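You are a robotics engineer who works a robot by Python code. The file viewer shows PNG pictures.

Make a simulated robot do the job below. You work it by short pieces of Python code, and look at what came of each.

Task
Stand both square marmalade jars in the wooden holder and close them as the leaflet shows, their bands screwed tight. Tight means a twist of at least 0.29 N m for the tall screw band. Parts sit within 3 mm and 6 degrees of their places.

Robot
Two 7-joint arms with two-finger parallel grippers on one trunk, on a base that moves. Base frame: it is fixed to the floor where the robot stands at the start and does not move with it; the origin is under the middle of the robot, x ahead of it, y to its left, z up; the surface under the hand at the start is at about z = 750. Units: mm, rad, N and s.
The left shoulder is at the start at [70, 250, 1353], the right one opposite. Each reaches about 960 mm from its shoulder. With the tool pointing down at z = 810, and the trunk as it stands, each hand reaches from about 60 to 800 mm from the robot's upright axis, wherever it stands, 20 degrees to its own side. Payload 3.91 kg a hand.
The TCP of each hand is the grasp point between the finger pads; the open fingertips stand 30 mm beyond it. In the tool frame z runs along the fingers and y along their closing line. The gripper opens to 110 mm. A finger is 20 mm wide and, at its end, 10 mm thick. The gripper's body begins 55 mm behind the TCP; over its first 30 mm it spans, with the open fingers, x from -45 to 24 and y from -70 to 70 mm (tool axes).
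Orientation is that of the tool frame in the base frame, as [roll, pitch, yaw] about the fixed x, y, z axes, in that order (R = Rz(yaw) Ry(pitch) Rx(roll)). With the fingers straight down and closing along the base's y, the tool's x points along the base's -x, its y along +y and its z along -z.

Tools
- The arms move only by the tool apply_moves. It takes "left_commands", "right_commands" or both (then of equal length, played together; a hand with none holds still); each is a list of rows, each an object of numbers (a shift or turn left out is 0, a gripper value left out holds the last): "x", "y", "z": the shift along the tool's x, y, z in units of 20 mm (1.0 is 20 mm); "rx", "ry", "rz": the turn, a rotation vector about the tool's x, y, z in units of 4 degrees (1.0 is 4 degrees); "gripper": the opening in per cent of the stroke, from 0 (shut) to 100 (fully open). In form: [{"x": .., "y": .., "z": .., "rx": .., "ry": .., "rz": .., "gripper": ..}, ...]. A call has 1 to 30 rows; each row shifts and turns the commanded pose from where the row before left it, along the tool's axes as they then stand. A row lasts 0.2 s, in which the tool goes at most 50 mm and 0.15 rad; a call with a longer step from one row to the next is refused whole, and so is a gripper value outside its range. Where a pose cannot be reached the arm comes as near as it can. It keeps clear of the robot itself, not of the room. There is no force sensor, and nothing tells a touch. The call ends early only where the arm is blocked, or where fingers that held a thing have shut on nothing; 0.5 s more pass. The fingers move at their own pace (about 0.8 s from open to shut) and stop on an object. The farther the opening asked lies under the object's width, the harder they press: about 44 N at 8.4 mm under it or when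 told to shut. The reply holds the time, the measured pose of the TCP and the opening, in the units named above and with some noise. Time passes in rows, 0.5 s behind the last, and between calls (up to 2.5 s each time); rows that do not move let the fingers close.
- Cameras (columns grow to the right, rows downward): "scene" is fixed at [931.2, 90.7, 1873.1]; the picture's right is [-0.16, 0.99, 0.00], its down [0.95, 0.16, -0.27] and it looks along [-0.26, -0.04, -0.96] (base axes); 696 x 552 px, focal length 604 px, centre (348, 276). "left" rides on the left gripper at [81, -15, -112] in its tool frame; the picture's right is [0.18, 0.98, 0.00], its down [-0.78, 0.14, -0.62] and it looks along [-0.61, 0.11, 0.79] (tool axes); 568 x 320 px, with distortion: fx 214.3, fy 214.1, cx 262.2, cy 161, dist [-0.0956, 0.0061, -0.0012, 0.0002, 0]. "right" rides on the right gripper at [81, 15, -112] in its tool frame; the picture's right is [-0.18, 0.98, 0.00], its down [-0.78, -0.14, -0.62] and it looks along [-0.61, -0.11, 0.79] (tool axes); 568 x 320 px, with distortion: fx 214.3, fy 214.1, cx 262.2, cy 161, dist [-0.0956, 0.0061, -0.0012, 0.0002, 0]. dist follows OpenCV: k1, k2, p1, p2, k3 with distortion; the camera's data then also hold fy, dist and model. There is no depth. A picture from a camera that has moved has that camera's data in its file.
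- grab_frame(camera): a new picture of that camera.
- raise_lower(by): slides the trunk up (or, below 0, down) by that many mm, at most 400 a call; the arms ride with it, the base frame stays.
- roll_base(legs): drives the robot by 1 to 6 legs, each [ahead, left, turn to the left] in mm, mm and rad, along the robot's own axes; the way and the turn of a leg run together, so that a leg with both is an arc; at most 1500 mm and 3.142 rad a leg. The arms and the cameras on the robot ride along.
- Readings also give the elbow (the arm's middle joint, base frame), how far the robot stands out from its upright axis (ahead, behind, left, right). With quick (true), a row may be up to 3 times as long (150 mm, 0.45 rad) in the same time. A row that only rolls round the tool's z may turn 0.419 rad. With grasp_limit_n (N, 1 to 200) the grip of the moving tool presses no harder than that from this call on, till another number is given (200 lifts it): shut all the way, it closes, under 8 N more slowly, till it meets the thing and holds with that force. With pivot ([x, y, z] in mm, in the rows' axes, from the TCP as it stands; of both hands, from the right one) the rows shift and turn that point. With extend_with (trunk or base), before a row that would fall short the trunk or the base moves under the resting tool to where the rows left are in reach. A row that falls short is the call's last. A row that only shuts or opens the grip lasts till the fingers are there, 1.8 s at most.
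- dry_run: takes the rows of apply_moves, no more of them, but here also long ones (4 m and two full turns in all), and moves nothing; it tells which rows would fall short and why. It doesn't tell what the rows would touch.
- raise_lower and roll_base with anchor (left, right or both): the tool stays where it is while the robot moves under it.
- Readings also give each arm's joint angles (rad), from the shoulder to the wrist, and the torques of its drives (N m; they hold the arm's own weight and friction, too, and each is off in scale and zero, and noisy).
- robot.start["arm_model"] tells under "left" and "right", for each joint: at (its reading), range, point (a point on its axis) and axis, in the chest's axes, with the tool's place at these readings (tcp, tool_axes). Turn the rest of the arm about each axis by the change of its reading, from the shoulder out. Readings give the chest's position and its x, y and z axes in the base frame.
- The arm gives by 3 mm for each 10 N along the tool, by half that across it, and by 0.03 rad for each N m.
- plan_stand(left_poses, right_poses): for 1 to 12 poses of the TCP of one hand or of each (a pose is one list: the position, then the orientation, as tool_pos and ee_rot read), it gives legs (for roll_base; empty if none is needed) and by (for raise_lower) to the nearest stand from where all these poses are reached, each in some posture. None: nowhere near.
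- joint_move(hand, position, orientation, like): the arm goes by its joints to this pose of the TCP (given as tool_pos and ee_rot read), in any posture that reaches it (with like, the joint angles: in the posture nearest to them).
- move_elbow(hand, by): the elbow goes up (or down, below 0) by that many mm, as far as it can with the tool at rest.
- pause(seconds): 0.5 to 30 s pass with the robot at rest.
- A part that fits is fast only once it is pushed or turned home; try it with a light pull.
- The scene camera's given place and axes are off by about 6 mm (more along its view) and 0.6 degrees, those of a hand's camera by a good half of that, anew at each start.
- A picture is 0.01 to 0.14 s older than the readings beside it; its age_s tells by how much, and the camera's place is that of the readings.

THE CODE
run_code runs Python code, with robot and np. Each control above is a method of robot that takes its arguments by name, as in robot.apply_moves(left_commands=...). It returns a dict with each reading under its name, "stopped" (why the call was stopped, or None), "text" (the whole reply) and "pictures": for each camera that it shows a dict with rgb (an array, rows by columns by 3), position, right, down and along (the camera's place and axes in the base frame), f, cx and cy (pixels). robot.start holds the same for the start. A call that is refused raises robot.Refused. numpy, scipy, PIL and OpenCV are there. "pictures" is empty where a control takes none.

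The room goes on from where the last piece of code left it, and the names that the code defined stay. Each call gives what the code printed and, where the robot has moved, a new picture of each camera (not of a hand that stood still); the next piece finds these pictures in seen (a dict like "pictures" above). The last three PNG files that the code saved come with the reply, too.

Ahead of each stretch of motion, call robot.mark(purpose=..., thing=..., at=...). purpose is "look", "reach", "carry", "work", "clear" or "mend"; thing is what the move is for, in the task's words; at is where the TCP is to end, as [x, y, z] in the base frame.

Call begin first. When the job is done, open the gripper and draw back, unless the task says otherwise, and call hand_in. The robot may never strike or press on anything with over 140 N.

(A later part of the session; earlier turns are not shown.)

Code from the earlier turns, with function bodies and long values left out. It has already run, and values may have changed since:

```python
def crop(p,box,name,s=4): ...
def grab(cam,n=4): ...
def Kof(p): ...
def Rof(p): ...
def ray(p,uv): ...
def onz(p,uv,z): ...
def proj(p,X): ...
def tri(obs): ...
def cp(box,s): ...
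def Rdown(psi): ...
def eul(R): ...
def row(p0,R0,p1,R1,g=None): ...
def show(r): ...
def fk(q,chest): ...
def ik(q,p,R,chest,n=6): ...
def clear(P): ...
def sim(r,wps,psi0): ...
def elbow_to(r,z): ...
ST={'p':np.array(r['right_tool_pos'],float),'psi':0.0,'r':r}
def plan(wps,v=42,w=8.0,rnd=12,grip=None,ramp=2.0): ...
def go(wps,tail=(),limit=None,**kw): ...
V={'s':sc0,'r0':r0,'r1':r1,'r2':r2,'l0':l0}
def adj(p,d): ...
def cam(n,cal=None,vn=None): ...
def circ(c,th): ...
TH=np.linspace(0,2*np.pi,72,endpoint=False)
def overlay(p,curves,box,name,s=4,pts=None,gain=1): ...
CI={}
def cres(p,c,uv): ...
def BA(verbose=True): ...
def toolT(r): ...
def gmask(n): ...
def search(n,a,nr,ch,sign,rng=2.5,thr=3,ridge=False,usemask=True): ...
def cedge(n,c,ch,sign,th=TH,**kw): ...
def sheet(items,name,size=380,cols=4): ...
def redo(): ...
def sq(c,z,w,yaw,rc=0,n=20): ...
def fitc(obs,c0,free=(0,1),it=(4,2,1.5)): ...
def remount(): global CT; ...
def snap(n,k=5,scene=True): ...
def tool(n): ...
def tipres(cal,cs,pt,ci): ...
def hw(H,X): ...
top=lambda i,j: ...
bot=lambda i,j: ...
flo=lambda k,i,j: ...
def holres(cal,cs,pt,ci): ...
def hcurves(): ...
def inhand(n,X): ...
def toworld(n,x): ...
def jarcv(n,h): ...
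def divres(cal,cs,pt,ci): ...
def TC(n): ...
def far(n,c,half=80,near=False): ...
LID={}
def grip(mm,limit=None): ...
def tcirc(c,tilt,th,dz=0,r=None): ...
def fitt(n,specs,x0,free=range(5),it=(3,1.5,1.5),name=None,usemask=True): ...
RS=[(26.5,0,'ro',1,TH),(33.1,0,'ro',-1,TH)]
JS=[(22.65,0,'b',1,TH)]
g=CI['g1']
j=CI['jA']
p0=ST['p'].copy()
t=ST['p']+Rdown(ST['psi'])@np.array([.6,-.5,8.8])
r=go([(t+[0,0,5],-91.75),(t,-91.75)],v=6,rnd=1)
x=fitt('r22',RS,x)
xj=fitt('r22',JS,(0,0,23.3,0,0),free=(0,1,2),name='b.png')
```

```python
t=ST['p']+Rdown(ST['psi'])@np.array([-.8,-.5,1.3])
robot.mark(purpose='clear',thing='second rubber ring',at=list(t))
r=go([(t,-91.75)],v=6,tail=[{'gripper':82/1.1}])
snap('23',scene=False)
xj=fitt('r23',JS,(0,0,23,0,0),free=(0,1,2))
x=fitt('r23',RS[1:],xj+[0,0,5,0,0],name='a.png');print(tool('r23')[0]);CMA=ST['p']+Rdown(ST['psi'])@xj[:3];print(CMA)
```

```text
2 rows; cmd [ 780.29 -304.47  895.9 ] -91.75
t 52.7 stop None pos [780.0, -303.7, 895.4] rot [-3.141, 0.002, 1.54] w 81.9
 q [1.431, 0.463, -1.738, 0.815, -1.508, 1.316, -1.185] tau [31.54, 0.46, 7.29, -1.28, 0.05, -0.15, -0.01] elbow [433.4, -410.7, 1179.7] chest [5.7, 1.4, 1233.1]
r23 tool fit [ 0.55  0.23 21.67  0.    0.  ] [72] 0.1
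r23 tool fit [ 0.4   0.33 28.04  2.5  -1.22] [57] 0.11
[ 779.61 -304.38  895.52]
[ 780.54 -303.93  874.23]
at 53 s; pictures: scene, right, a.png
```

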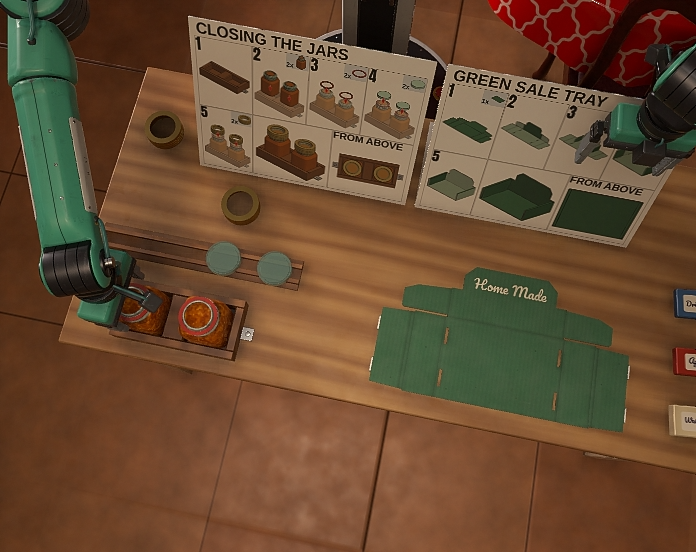

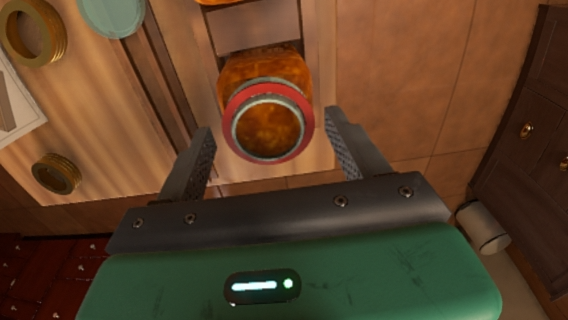

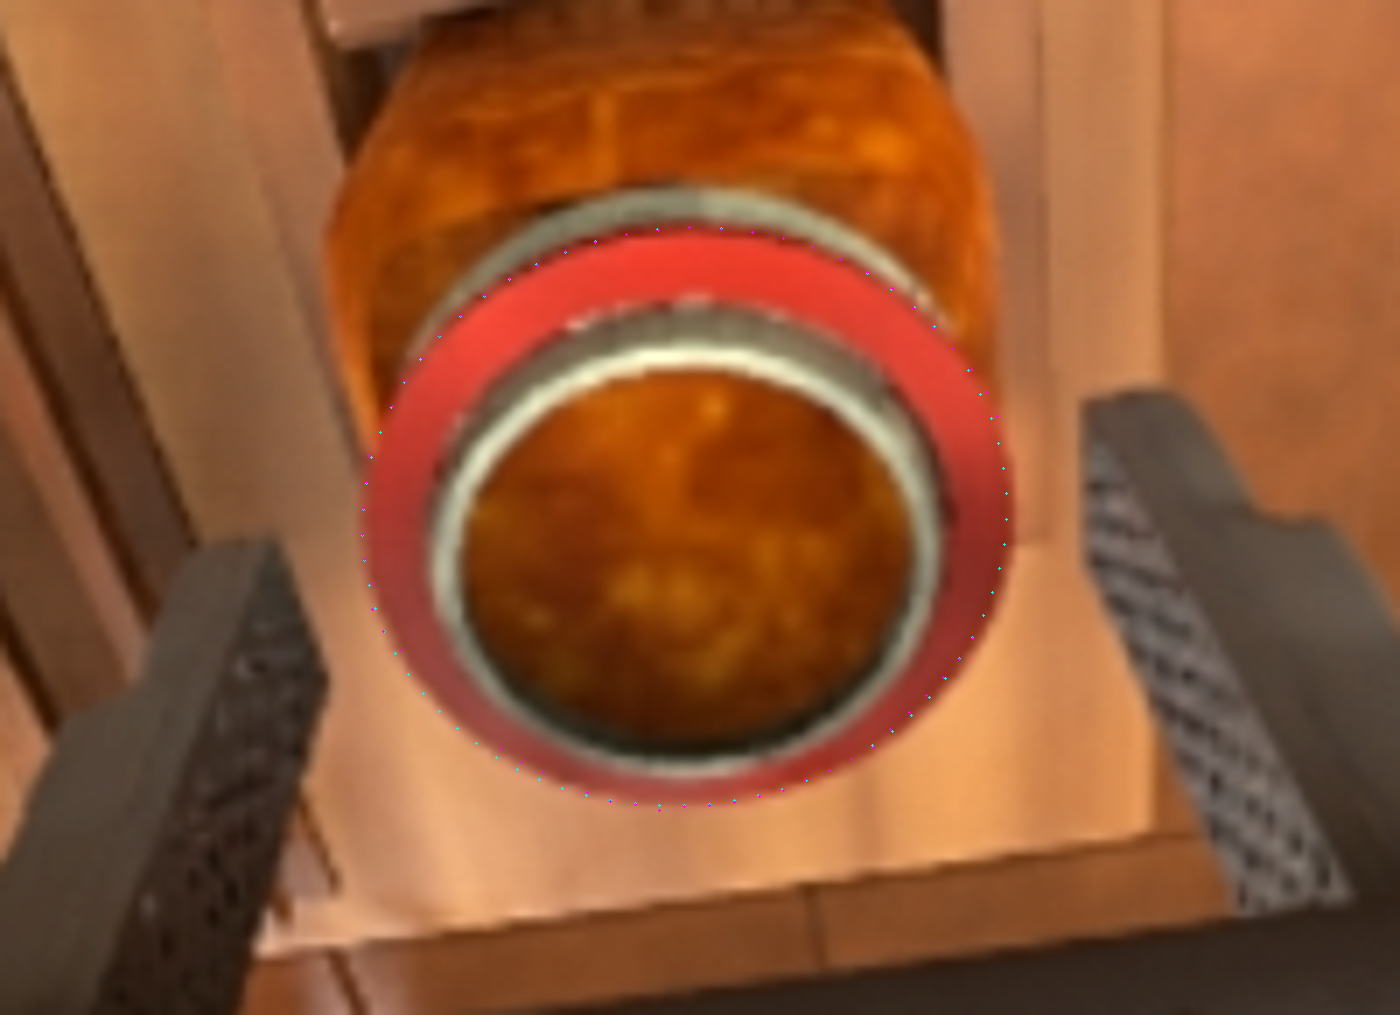

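```python
g=LID['lid1'];p0=ST['p'].copy();print(fitc([('s19','gr',-1,{'th':far('s',g)})],g)[0])
robot.mark(purpose='reach',thing='first glass lid',at=[g[0],g[1],794])
r=go([((p0[0],p0[1],922),-91.75),((g[0]+10,g[1]-9,920),-91.75),((g[0]+.5,g[1]+.3,850),-91.75),((g[0]+.5,g[1]+.3,814),-91.75)],v=40,rnd=7)
snap('24')
FAR=np.pi+.13+np.radians(np.linspace(-100,100,41));NEAR=.13+np.radians(np.linspace(-55,55,23))
LS=[(32.8,0,'gr',-1,FAR),(32.8,10.5,'gr',-1,NEAR)]
x=fitt('r24',LS,np.r_[inhand('r24',g),0,0],free=(0,1,2),name='a.png');print(tool('r24')[0],inhand('r24',g))
crop(V['s24'],(95,265,265,370),'b.png',7);crop(V['r24'],(400,60,568,270),'c.png',5)
```

```text
fit [ 652.8  -190.98  773.03   32.87] n [33] med res 0.11
[ 652.8  -190.98  773.03   32.87]
9 rows; cmd [ 653.61 -190.66  814.  ] -91.75
t 54.9 stop None pos [652.6, -190.2, 813.3] rot [-3.141, 0.002, 1.54] w 81.9
 q [1.358, 0.532, -1.838, 1.356, -1.684, 1.169, -0.67] tau [27.53, 1.3, 9.42, 0.24, -0.11, -0.17, -0.01] elbow [416.8, -438.0, 1152.2] chest [4.7, 1.2, 1231.1]
r24 tool fit [-1.3   0.2  39.41  0.    0.  ] [41, 15] 0.1
[ 651.87 -190.53  812.69] [-0.28  1.29 39.66]
at 55 s; pictures: scene, right, a.png, b.png, c.png
```

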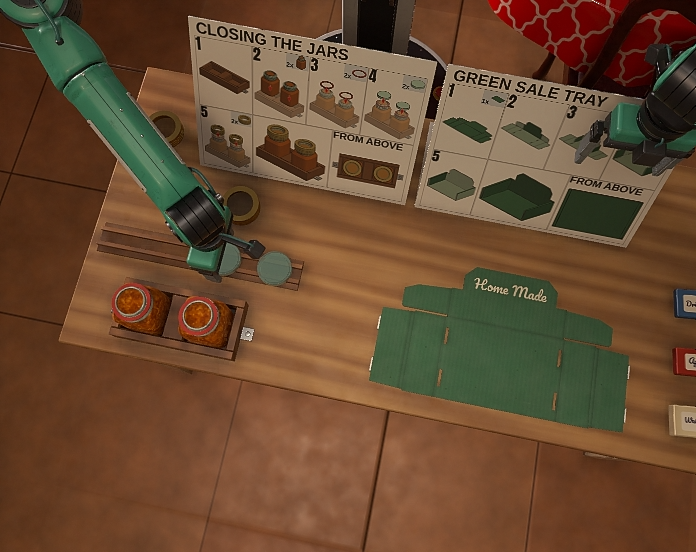

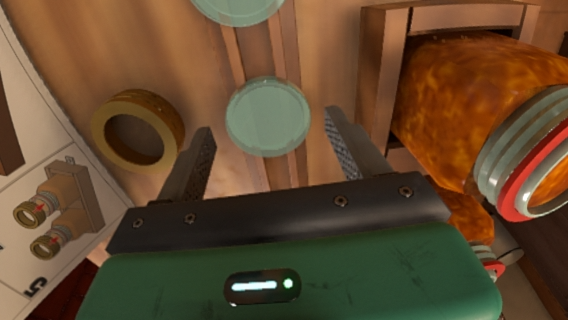

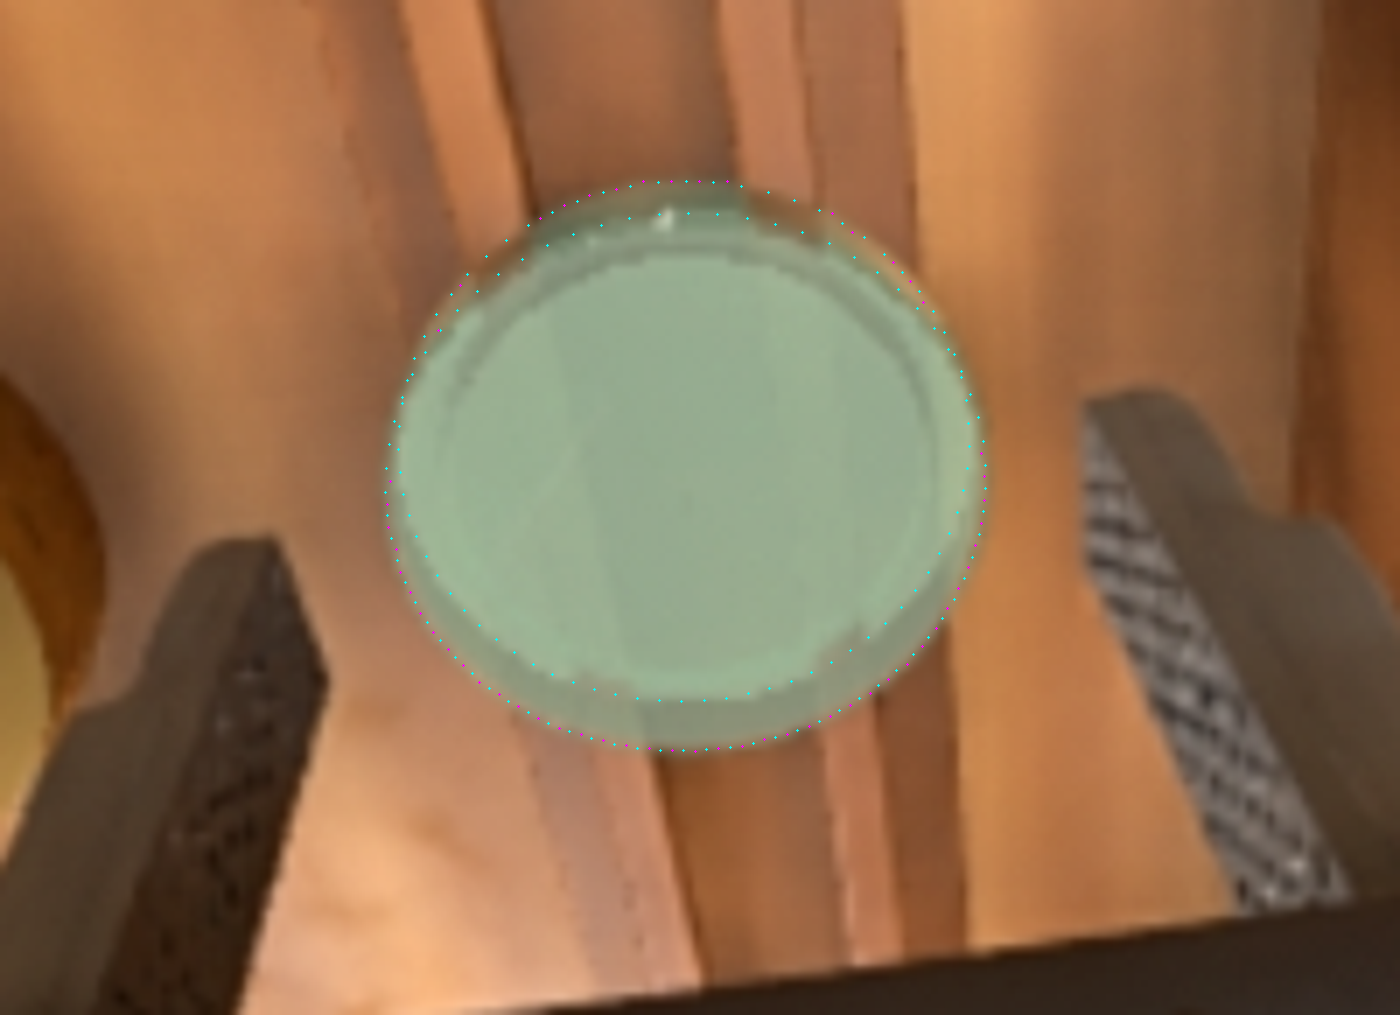

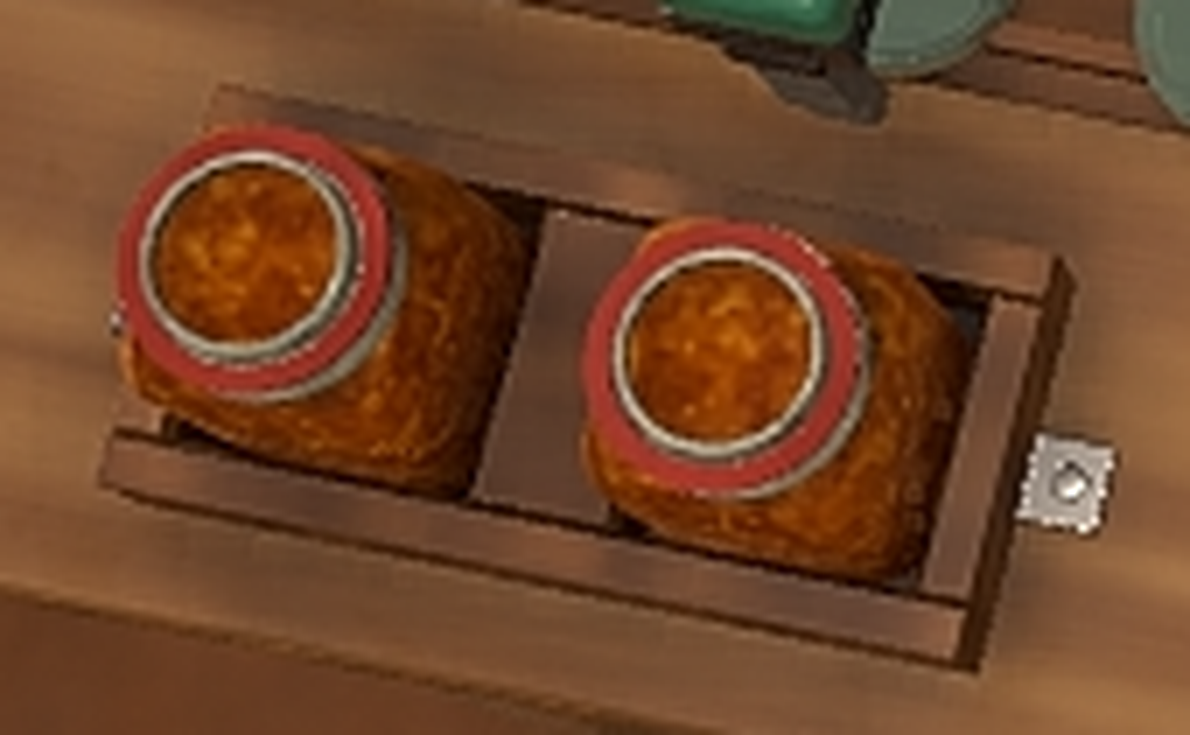

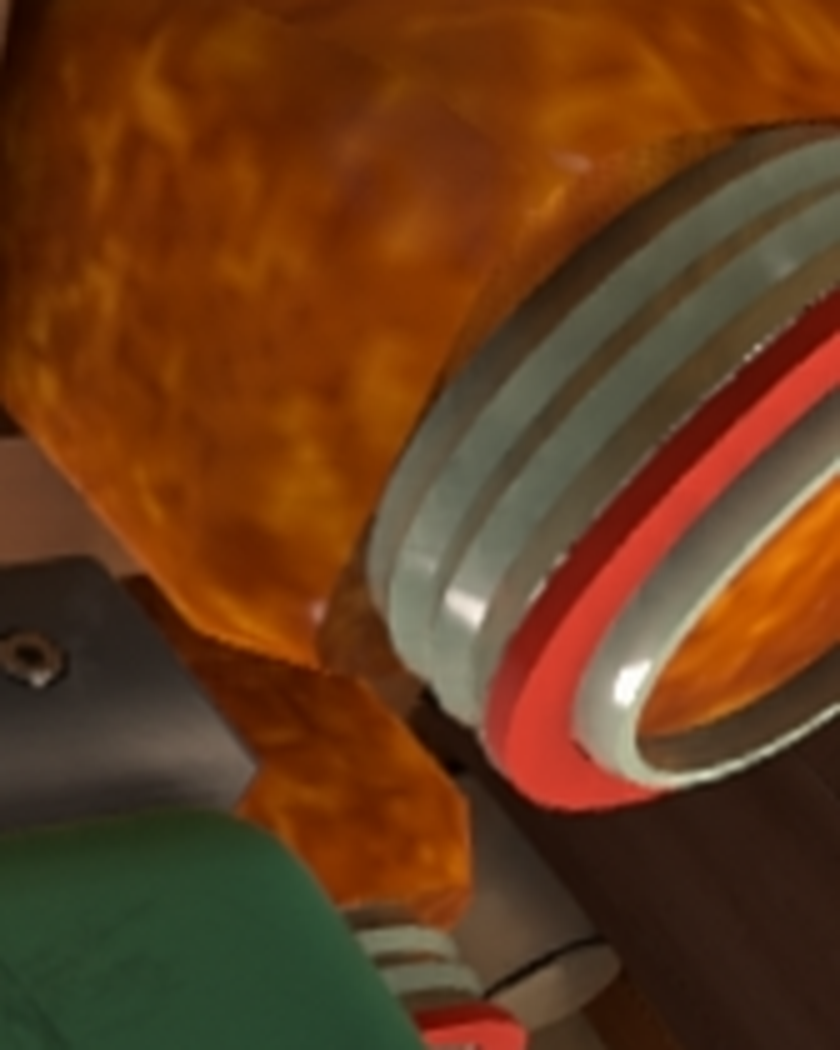

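```python
t=ST['p']+Rdown(ST['psi'])@(x[:3]-[0,0,21])
r=go([(t,-91.75)],v=16,tail=[{'gripper':59/1.1}],limit=12)
snap('25',scene=False);x=fitt('r25',LS,(0,0,21,0,0),free=(0,1,2))
assert 62<r['right_gripper_width']<67 and x[2]<24
j=CI['jA'];p0=ST['p'].copy();tj=CMA-Rdown(-91.75)@x[:3];tj[2]=910
robot.mark(purpose='carry',thing='first glass lid',at=[j[0],j[1],900])
r=go([((p0[0],p0[1],816),-91.75),((684,-217,922),-91.75),((tj[0]-2,tj[1]+2,924),-91.75),(tj,-91.75)],v=36,rnd=7)
snap('26',scene=False);x2=fitt('r26',LS[:1],x,free=(0,1));print(tool('r26')[0],inhand('r26',j))
h=inhand('r26',j)
overlay(TC('r26'),[circ(np.r_[h,22.65],TH),circ(np.r_[h+[0,0,4.5],33],NEAR)],(170,50,370,195),'a.png',7,gain=1.3)
```

```text
4 rows; cmd [ 653.76 -191.96  795.59] -91.75
t 57.4 stop None pos [652.2, -191.4, 795.9] rot [-3.14, 0.002, 1.542] w 65.0
 q [1.332, 0.524, -1.841, 1.33, -1.695, 1.145, -0.681] tau [27.52, 0.17, 9.17, 0.09, 0.01, -0.11, 0.01] elbow [417.3, -434.3, 1142.0] chest [4.7, 1.3, 1231.0]
r25 tool fit [ 0.98 -0.06 21.48  0.    0.  ] [26, 19] 0.1
9 rows; cmd [ 780.57 -304.9   910.  ] -91.75
t 59.6 stop None pos [780.5, -306.1, 910.6] rot [-3.14, 0.0, 1.542] w 65.0
 q [1.452, 0.475, -1.737, 0.838, -1.503, 1.335, -1.18] tau [31.16, 0.71, 7.55, -1.32, -0.04, -0.13, 0.01] elbow [430.9, -414.9, 1186.0] chest [4.9, 0.6, 1233.3]
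r26 tool fit [ 1.31 -0.03 21.48  0.    0.  ] [26] 0.1
[ 780.06 -305.87  909.57] [ 2.06  0.08 35.87]
at 60 s; pictures: scene, right, a.png
```

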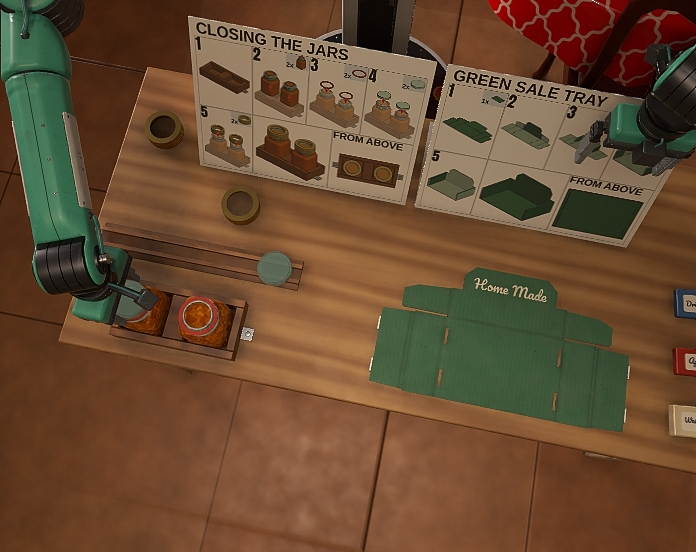

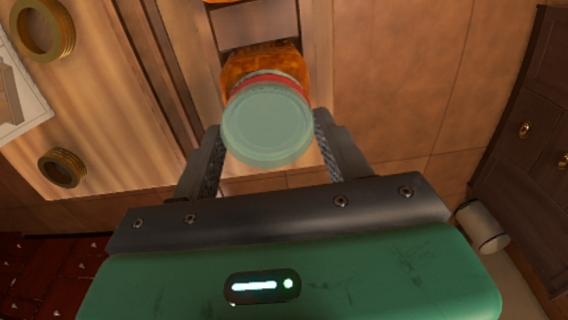

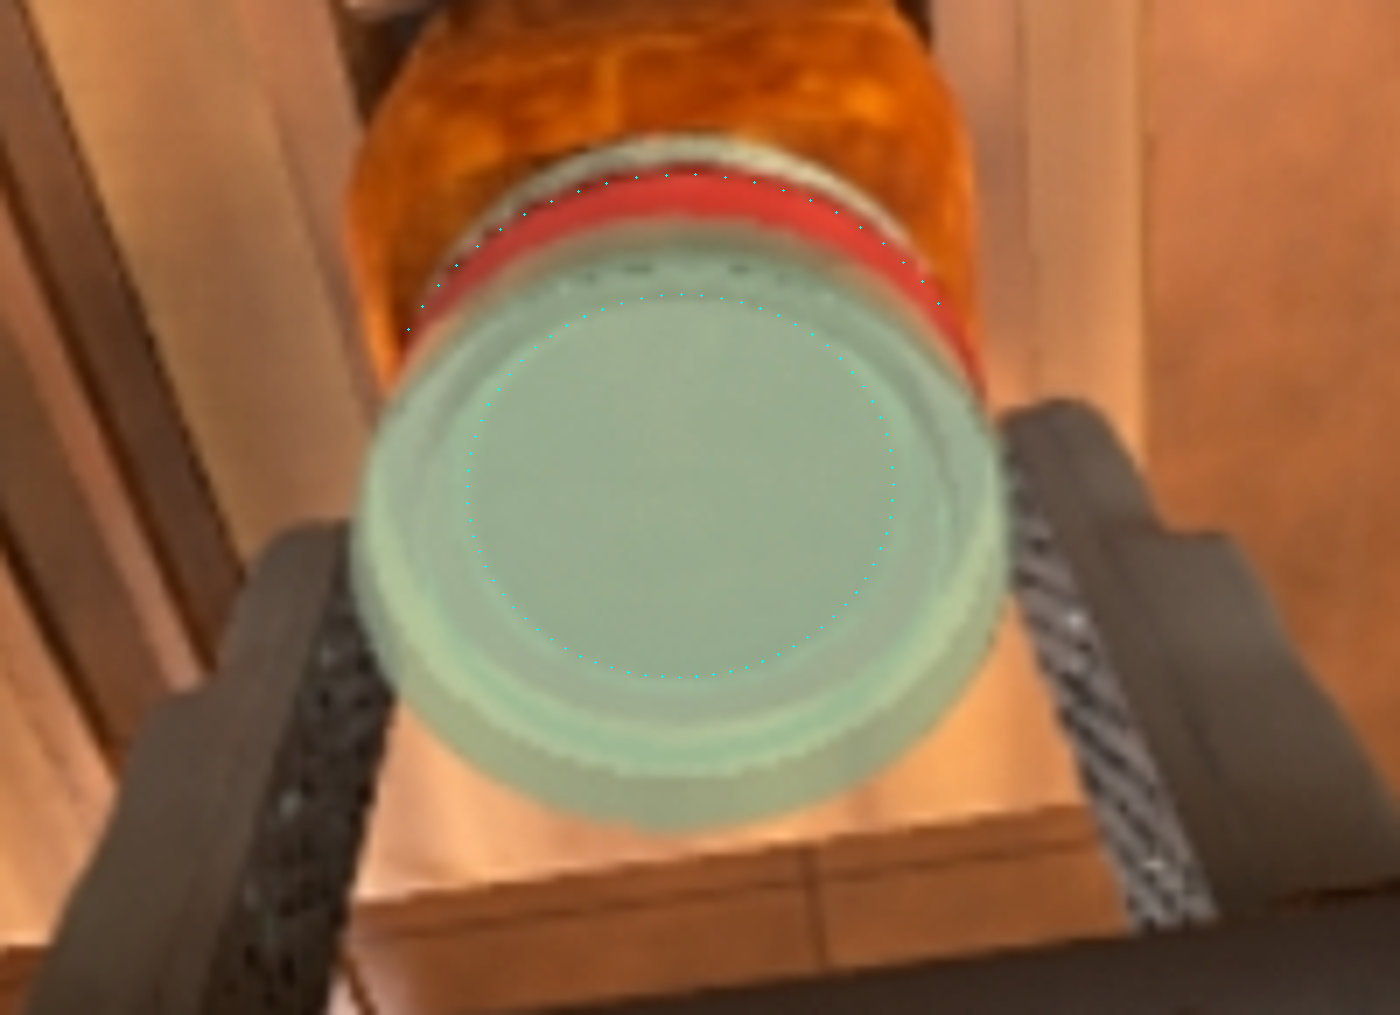

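```python
RN=[(33.1,5,'ro',-1,NEAR*.85)]
def ringoff(n):
    a=fitt(n,JS,(0,0,22,0,0),free=(0,1,2));return fitt(n,RN,a,free=(0,1))-a
oA=ringoff('r23');oB=ringoff('r18')
xj=fitt('r26',RN,(2.3,0,36.2,0,0),free=(0,1))-oA;print(xj,oA,oB)
d=xj[:3]-[1.15,-.05,0];d[2]=xj[2]+5-32+.7;print(d);assert abs(d[:2]).max()<2.5
t=ST['p']+Rdown(ST['psi'])@(d*[.7,.7,1])
r=go([(t+[0,0,7],-91.75),(t,-91.75)],v=5,rnd=1)
snap('27',scene=False);x=fitt('r27',LS[:1],x2,free=(0,1));h=inhand('r27',j);print(h)
overlay(TC('r27'),[circ(np.r_[h,22.65],TH),circ(np.r_[h+[0,0,5],33],NEAR)],(170,50,370,195),'a.png',7,gain=1.3)
```

```text
r23 tool fit [ 0.55  0.24 21.67  0.    0.  ] [72] 0.1
r23 tool fit [ 1.    0.67 21.67  0.    0.  ] [23] 0.1
r18 tool fit [-0.64 -0.37 22.2   0.    0.  ] [72] 0.1
r18 tool fit [-1.03  0.28 22.2   0.    0.  ] [23] 0.1
r26 tool fit [ 2.06  0.82 36.2   0.    0.  ] [23] 0.12
[ 1.61  0.39 36.2   0.    0.  ] [0.45 0.43 0.   0.   0.  ] [-0.39  0.65  0.    0.    0.  ]
[0.46 0.44 9.9 ]
4 rows; cmd [ 780.89 -304.59  900.1 ] -91.75
t 60.6 stop None pos [779.5, -304.5, 901.3] rot [-3.139, 0.005, 1.542] w 65.0
 q [1.438, 0.466, -1.737, 0.82, -1.506, 1.325, -1.185] tau [27.8, -0.61, 6.79, -1.31, 0.15, -0.37, 0.01] elbow [432.3, -412.6, 1184.2] chest [4.7, 0.9, 1233.3]
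r27 tool fit [ 1.23  0.02 21.48  0.    0.  ] [25] 0.19
[ 1.41  0.39 27.72]
at 61 s; pictures: scene, right, a.png
```

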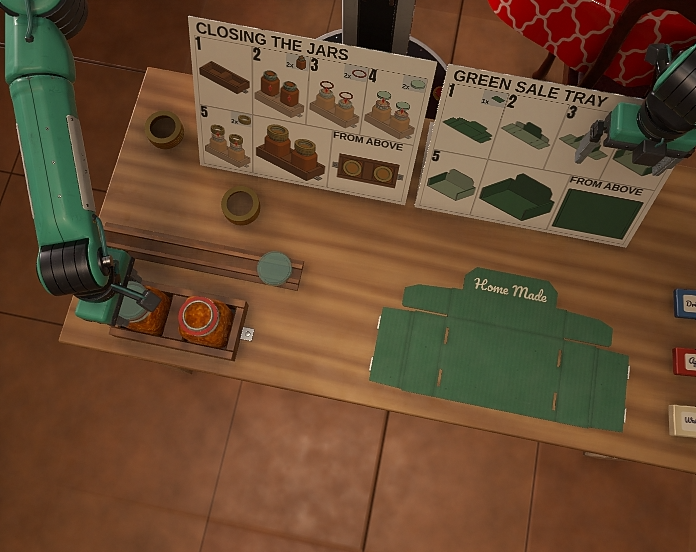

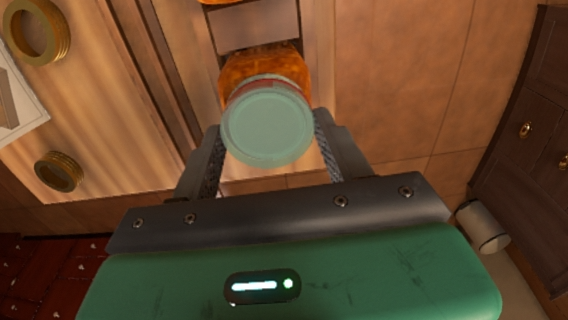

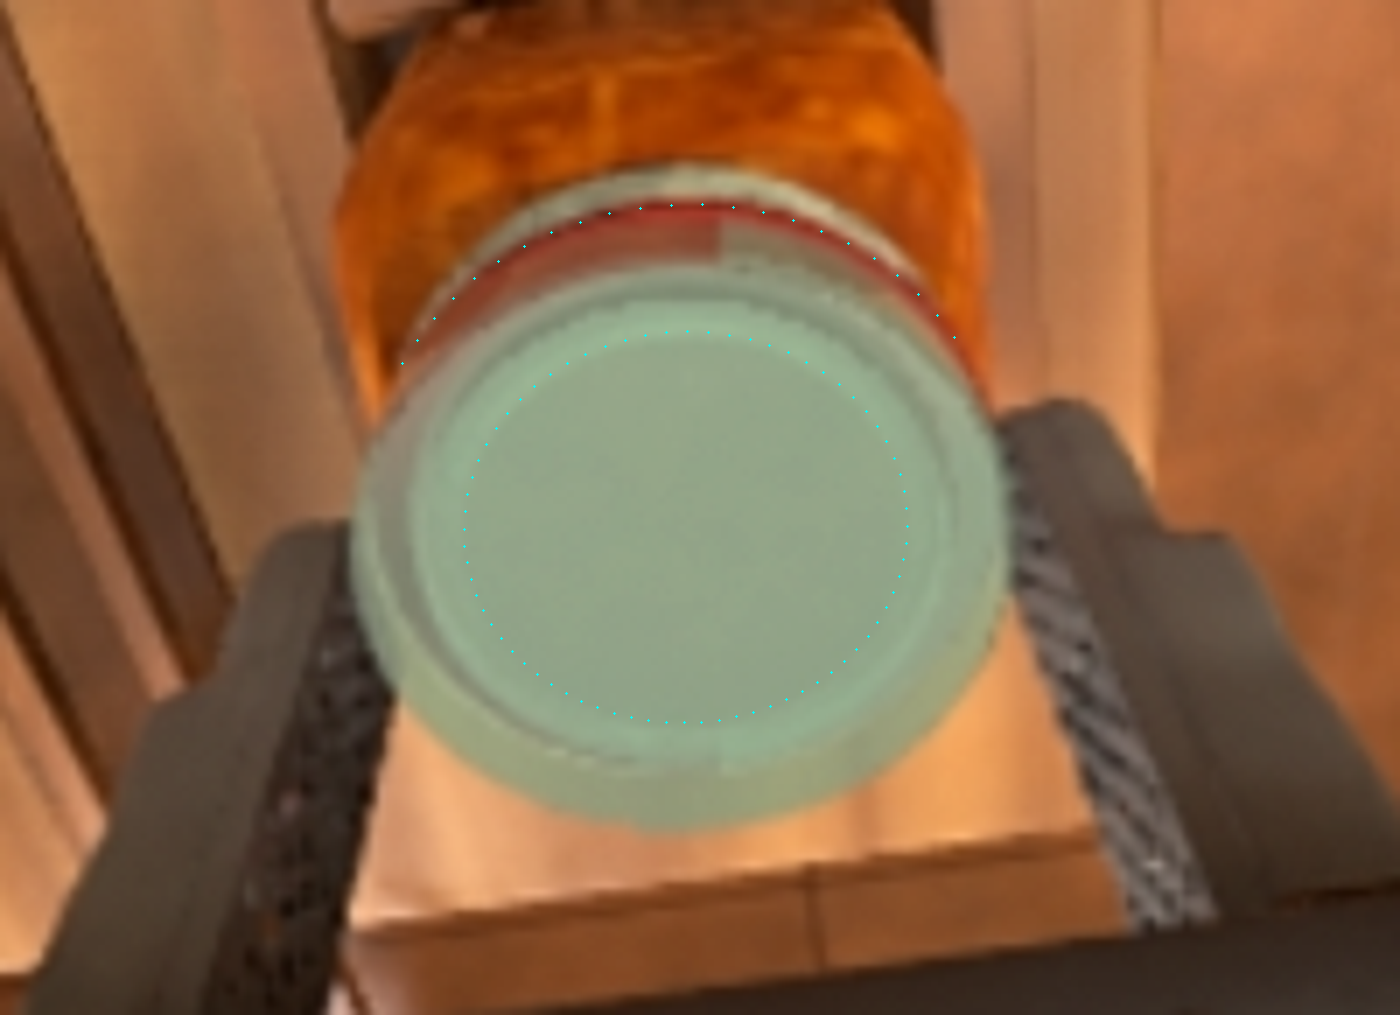

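```python
robot.mark(purpose='clear',thing='first glass lid',at=list(ST['p']))
r=grip(82)
snap('28',scene=False);x=fitt('r28',LS[:1],x2,free=(0,1,2),name='c.png');print(toworld('r28',x))
assert x[2]>20.5
g=LID['lid2'];p0=ST['p'].copy();print(fitc([('s24','gr',-1,{'th':far('s',g)})],g)[0])
robot.mark(purpose='reach',thing='second glass lid',at=[g[0],g[1],794])
r=go([((p0[0],p0[1],928),-91.75),((g[0]+10,g[1]-16,922),-91.75),((g[0]+.8,g[1]-.2,850),-91.75),((g[0]+.8,g[1]-.2,814),-91.75)],v=40,rnd=7)
snap('29')
x=fitt('r29',LS,np.r_[inhand('r29',g),0,0],free=(0,1,2));print(tool('r29')[0],inhand('r29',g))
crop(V['s29'],(95,265,265,370),'b.png',7)
```

```text
t 61.5 stop None pos [780.0, -303.5, 898.6] rot [-3.139, 0.005, 1.542] w 81.9
 q [1.436, 0.463, -1.738, 0.817, -1.506, 1.323, -1.185] tau [30.34, 0.47, 7.14, -1.39, 0.09, -0.1, -0.11] elbow [431.9, -412.1, 1183.2] chest [5.0, 0.8, 1233.2]
r28 tool fit [ 0.29 -0.03 19.97  0.    0.  ] [38] 0.1
[ 779.85 -304.21  878.35]
Traceback (most recent call last):
  File "code44", line 5, in <module>
    assert x[2]>20.5
           ^^^^^^^^^
AssertionError
at 62 s; pictures: scene, right, c.png
```

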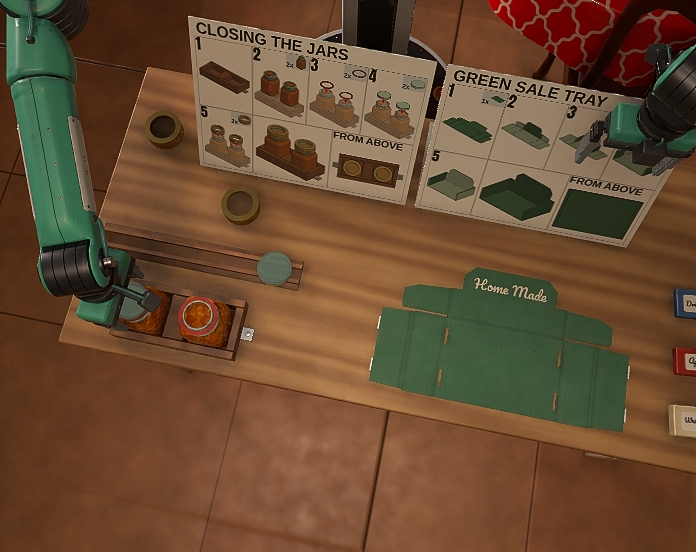

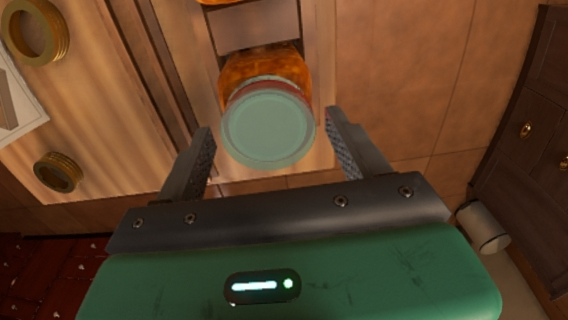

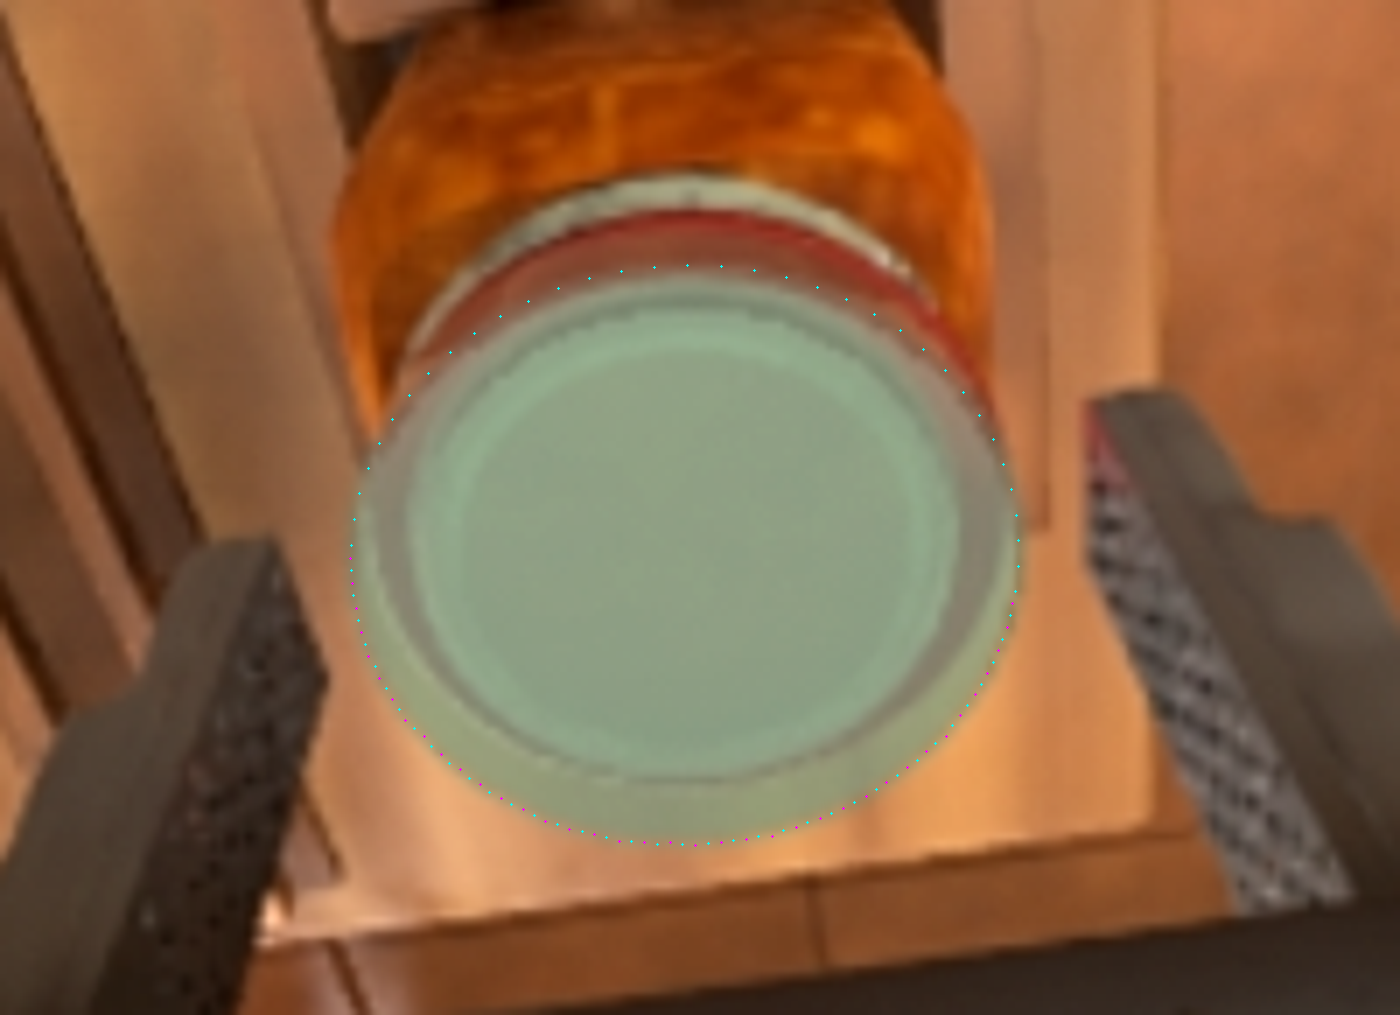

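```python
g=LID['lid2'];p0=ST['p'].copy();print(fitc([('s24','gr',-1,{'th':far('s',g)})],g)[0])
robot.mark(purpose='reach',thing='second glass lid',at=[g[0],g[1],794])
r=go([((p0[0],p0[1],928),-91.75),((g[0]+10,g[1]-16,922),-91.75),((g[0]+.8,g[1]-.2,850),-91.75),((g[0]+.8,g[1]-.2,814),-91.75)],v=40,rnd=7)
snap('29')
x=fitt('r29',LS,np.r_[inhand('r29',g),0,0],free=(0,1,2),name='a.png');print(tool('r29')[0],inhand('r29',g))
crop(V['s29'],(95,265,265,370),'b.png',7)
```

```text
fit [655.93 -91.35 773.1   32.69] n [33] med res 0.19
[655.93 -91.35 773.1   32.69]
11 rows; cmd [656.73 -91.41 814.  ] -91.75
t 64.1 stop None pos [655.3, -91.0, 813.2] rot [-3.137, 0.005, 1.542] w 81.9
 q [1.351, 0.337, -1.833, 1.265, -1.681, 1.194, -0.564] tau [27.96, -1.81, 9.25, -0.35, -0.08, -0.21, -0.12] elbow [442.6, -364.8, 1144.3] chest [5.1, 1.4, 1233.6]
r29 tool fit [-0.49  0.77 39.48  0.    0.  ] [41, 17] 0.1
[654.93 -90.97 812.55] [-0.04  1.17 39.45]
at 64 s; pictures: scene, right, a.png, b.png
```

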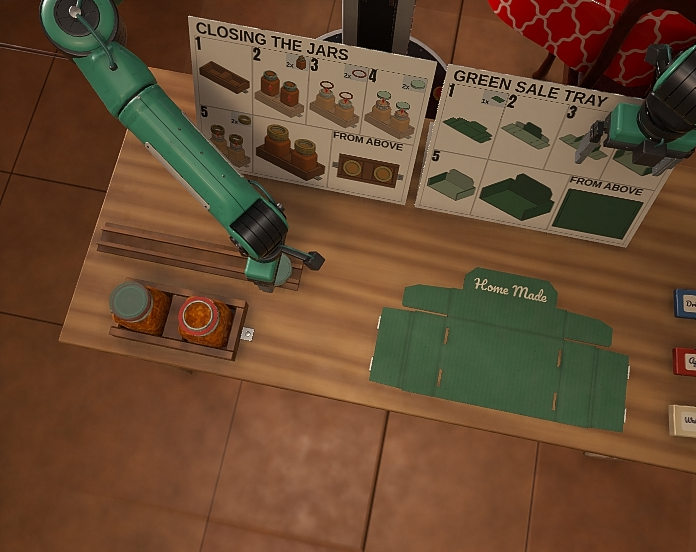

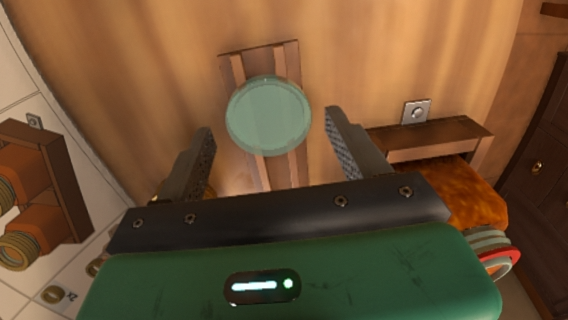

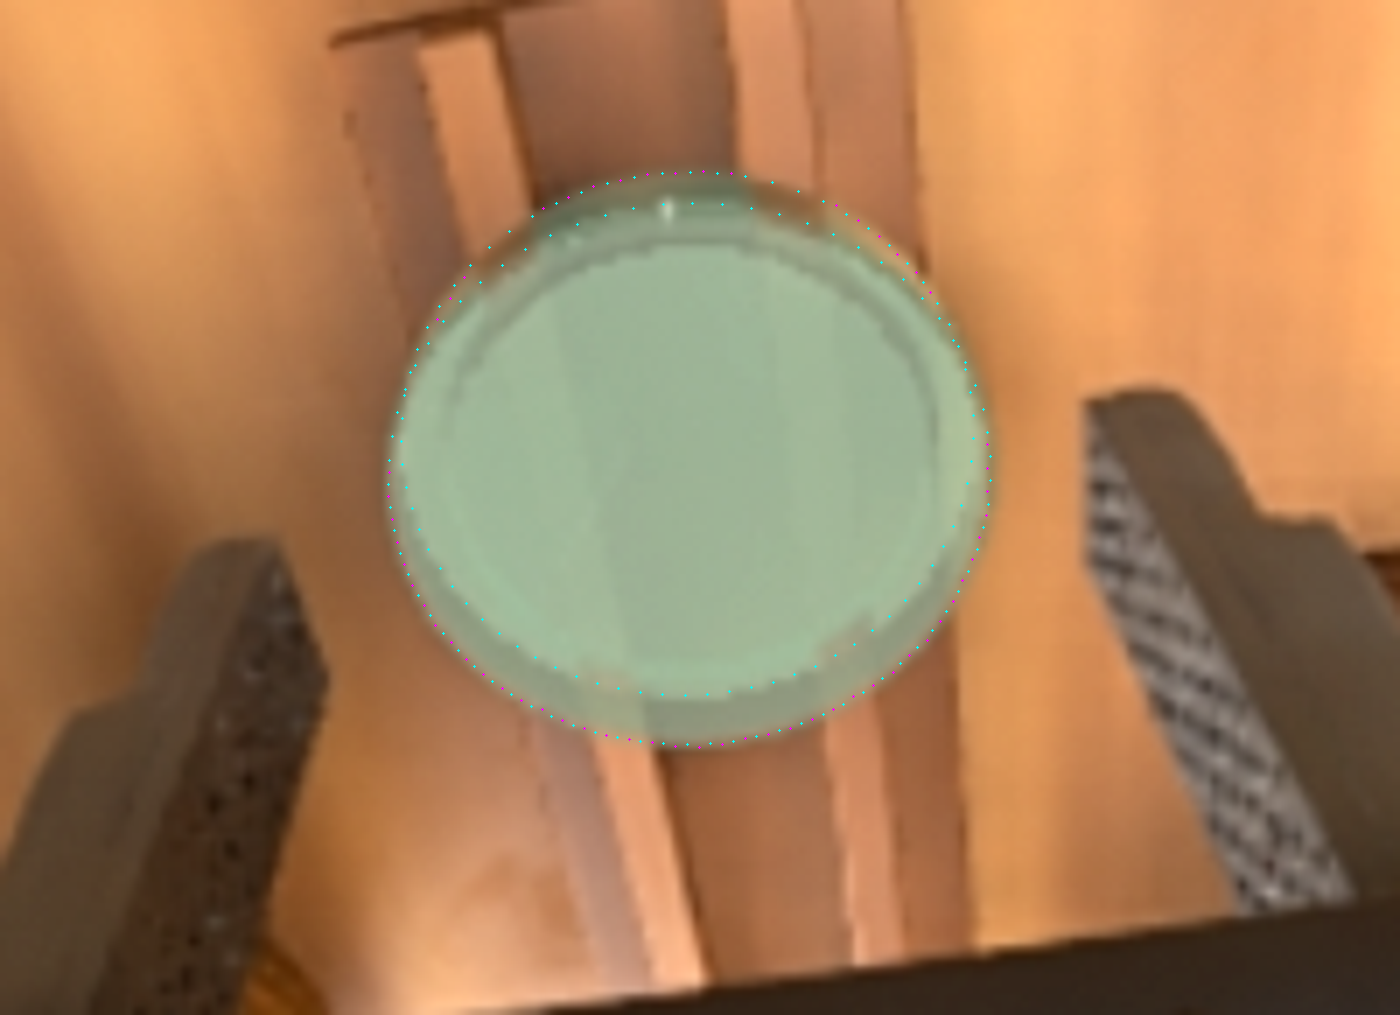

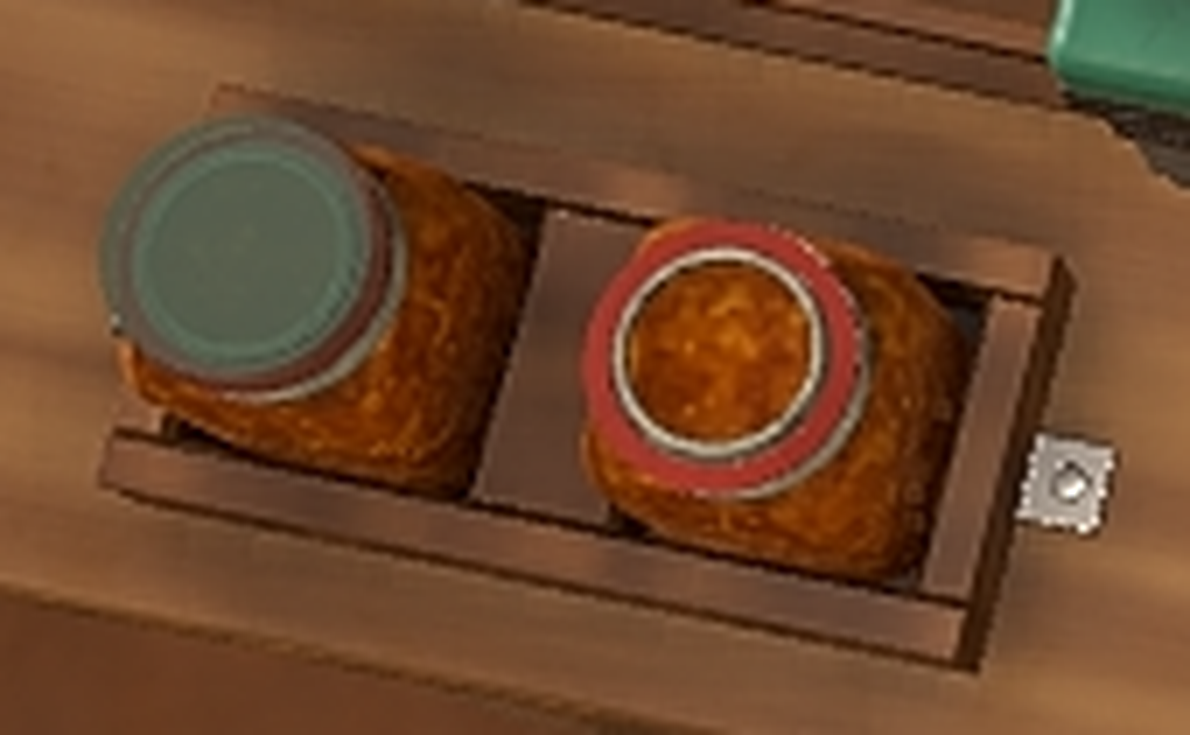

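```python
CMB=np.array([785.0,-185.9,874.2])
t=ST['p']+Rdown(ST['psi'])@((x[:3]-[0,0,21])*[.7,.7,1])
r=go([(t,-91.75)],v=16,tail=[{'gripper':59/1.1}],limit=12)
snap('30',scene=False);x=fitt('r30',LS,(0,0,21,0,0),free=(0,1,2))
assert 62<r['right_gripper_width']<67 and x[2]<24
j=CI['jB'];p0=ST['p'].copy();tj=CMB-Rdown(-91.75)@x[:3];tj[2]=910
robot.mark(purpose='carry',thing='second glass lid',at=[j[0],j[1],900])
r=go([((p0[0],p0[1],816),-91.75),((692,-117,922),-91.75),((tj[0]-2,tj[1]+2,924),-91.75),(tj,-91.75)],v=36,rnd=7)
snap('31',scene=False);x2=fitt('r31',LS[:1],x,free=(0,1));h=inhand('r31',j);print(tool('r31')[0],h)
xj=fitt('r31',RN,(h[0],h[1],(h[2]+.3+35.8)/2,0,0),free=(0,1),name='a.png')-oB;print(xj)
```

```text
4 rows; cmd [657.26 -91.77 795.52] -91.75
t 66.4 stop None pos [655.7, -91.7, 793.9] rot [-3.139, 0.003, 1.542] w 65.2
 q [1.323, 0.325, -1.838, 1.23, -1.691, 1.169, -0.579] tau [28.55, -1.02, 9.31, -0.08, 0.11, -0.04, 0.04] elbow [439.1, -357.5, 1131.0] chest [5.0, 1.4, 1233.6]
r30 tool fit [ 0.89 -0.14 20.67  0.    0.  ] [26, 18] 0.11
9 rows; cmd [ 785.11 -186.8   910.  ] -91.75
t 68.7 stop None pos [784.1, -185.5, 908.2] rot [-3.137, 0.003, 1.542] w 65.0
 q [1.45, 0.291, -1.735, 0.796, -1.515, 1.347, -1.033] tau [33.06, 0.1, 7.3, -1.7, -0.06, -0.1, -0.11] elbow [454.3, -346.7, 1183.3] chest [5.5, 1.2, 1233.7]
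r31 tool fit [ 0.81 -0.01 20.67  0.    0.  ] [25] 0.1
[ 784.4  -186.09  908.58] [ 0.83 -0.28 34.87]
r31 tool fit [ 0.29  0.14 35.49  0.    0.  ] [23] 0.1
[ 0.68 -0.51 35.49  0.    0.  ]
at 69 s; pictures: scene, right, a.png
```

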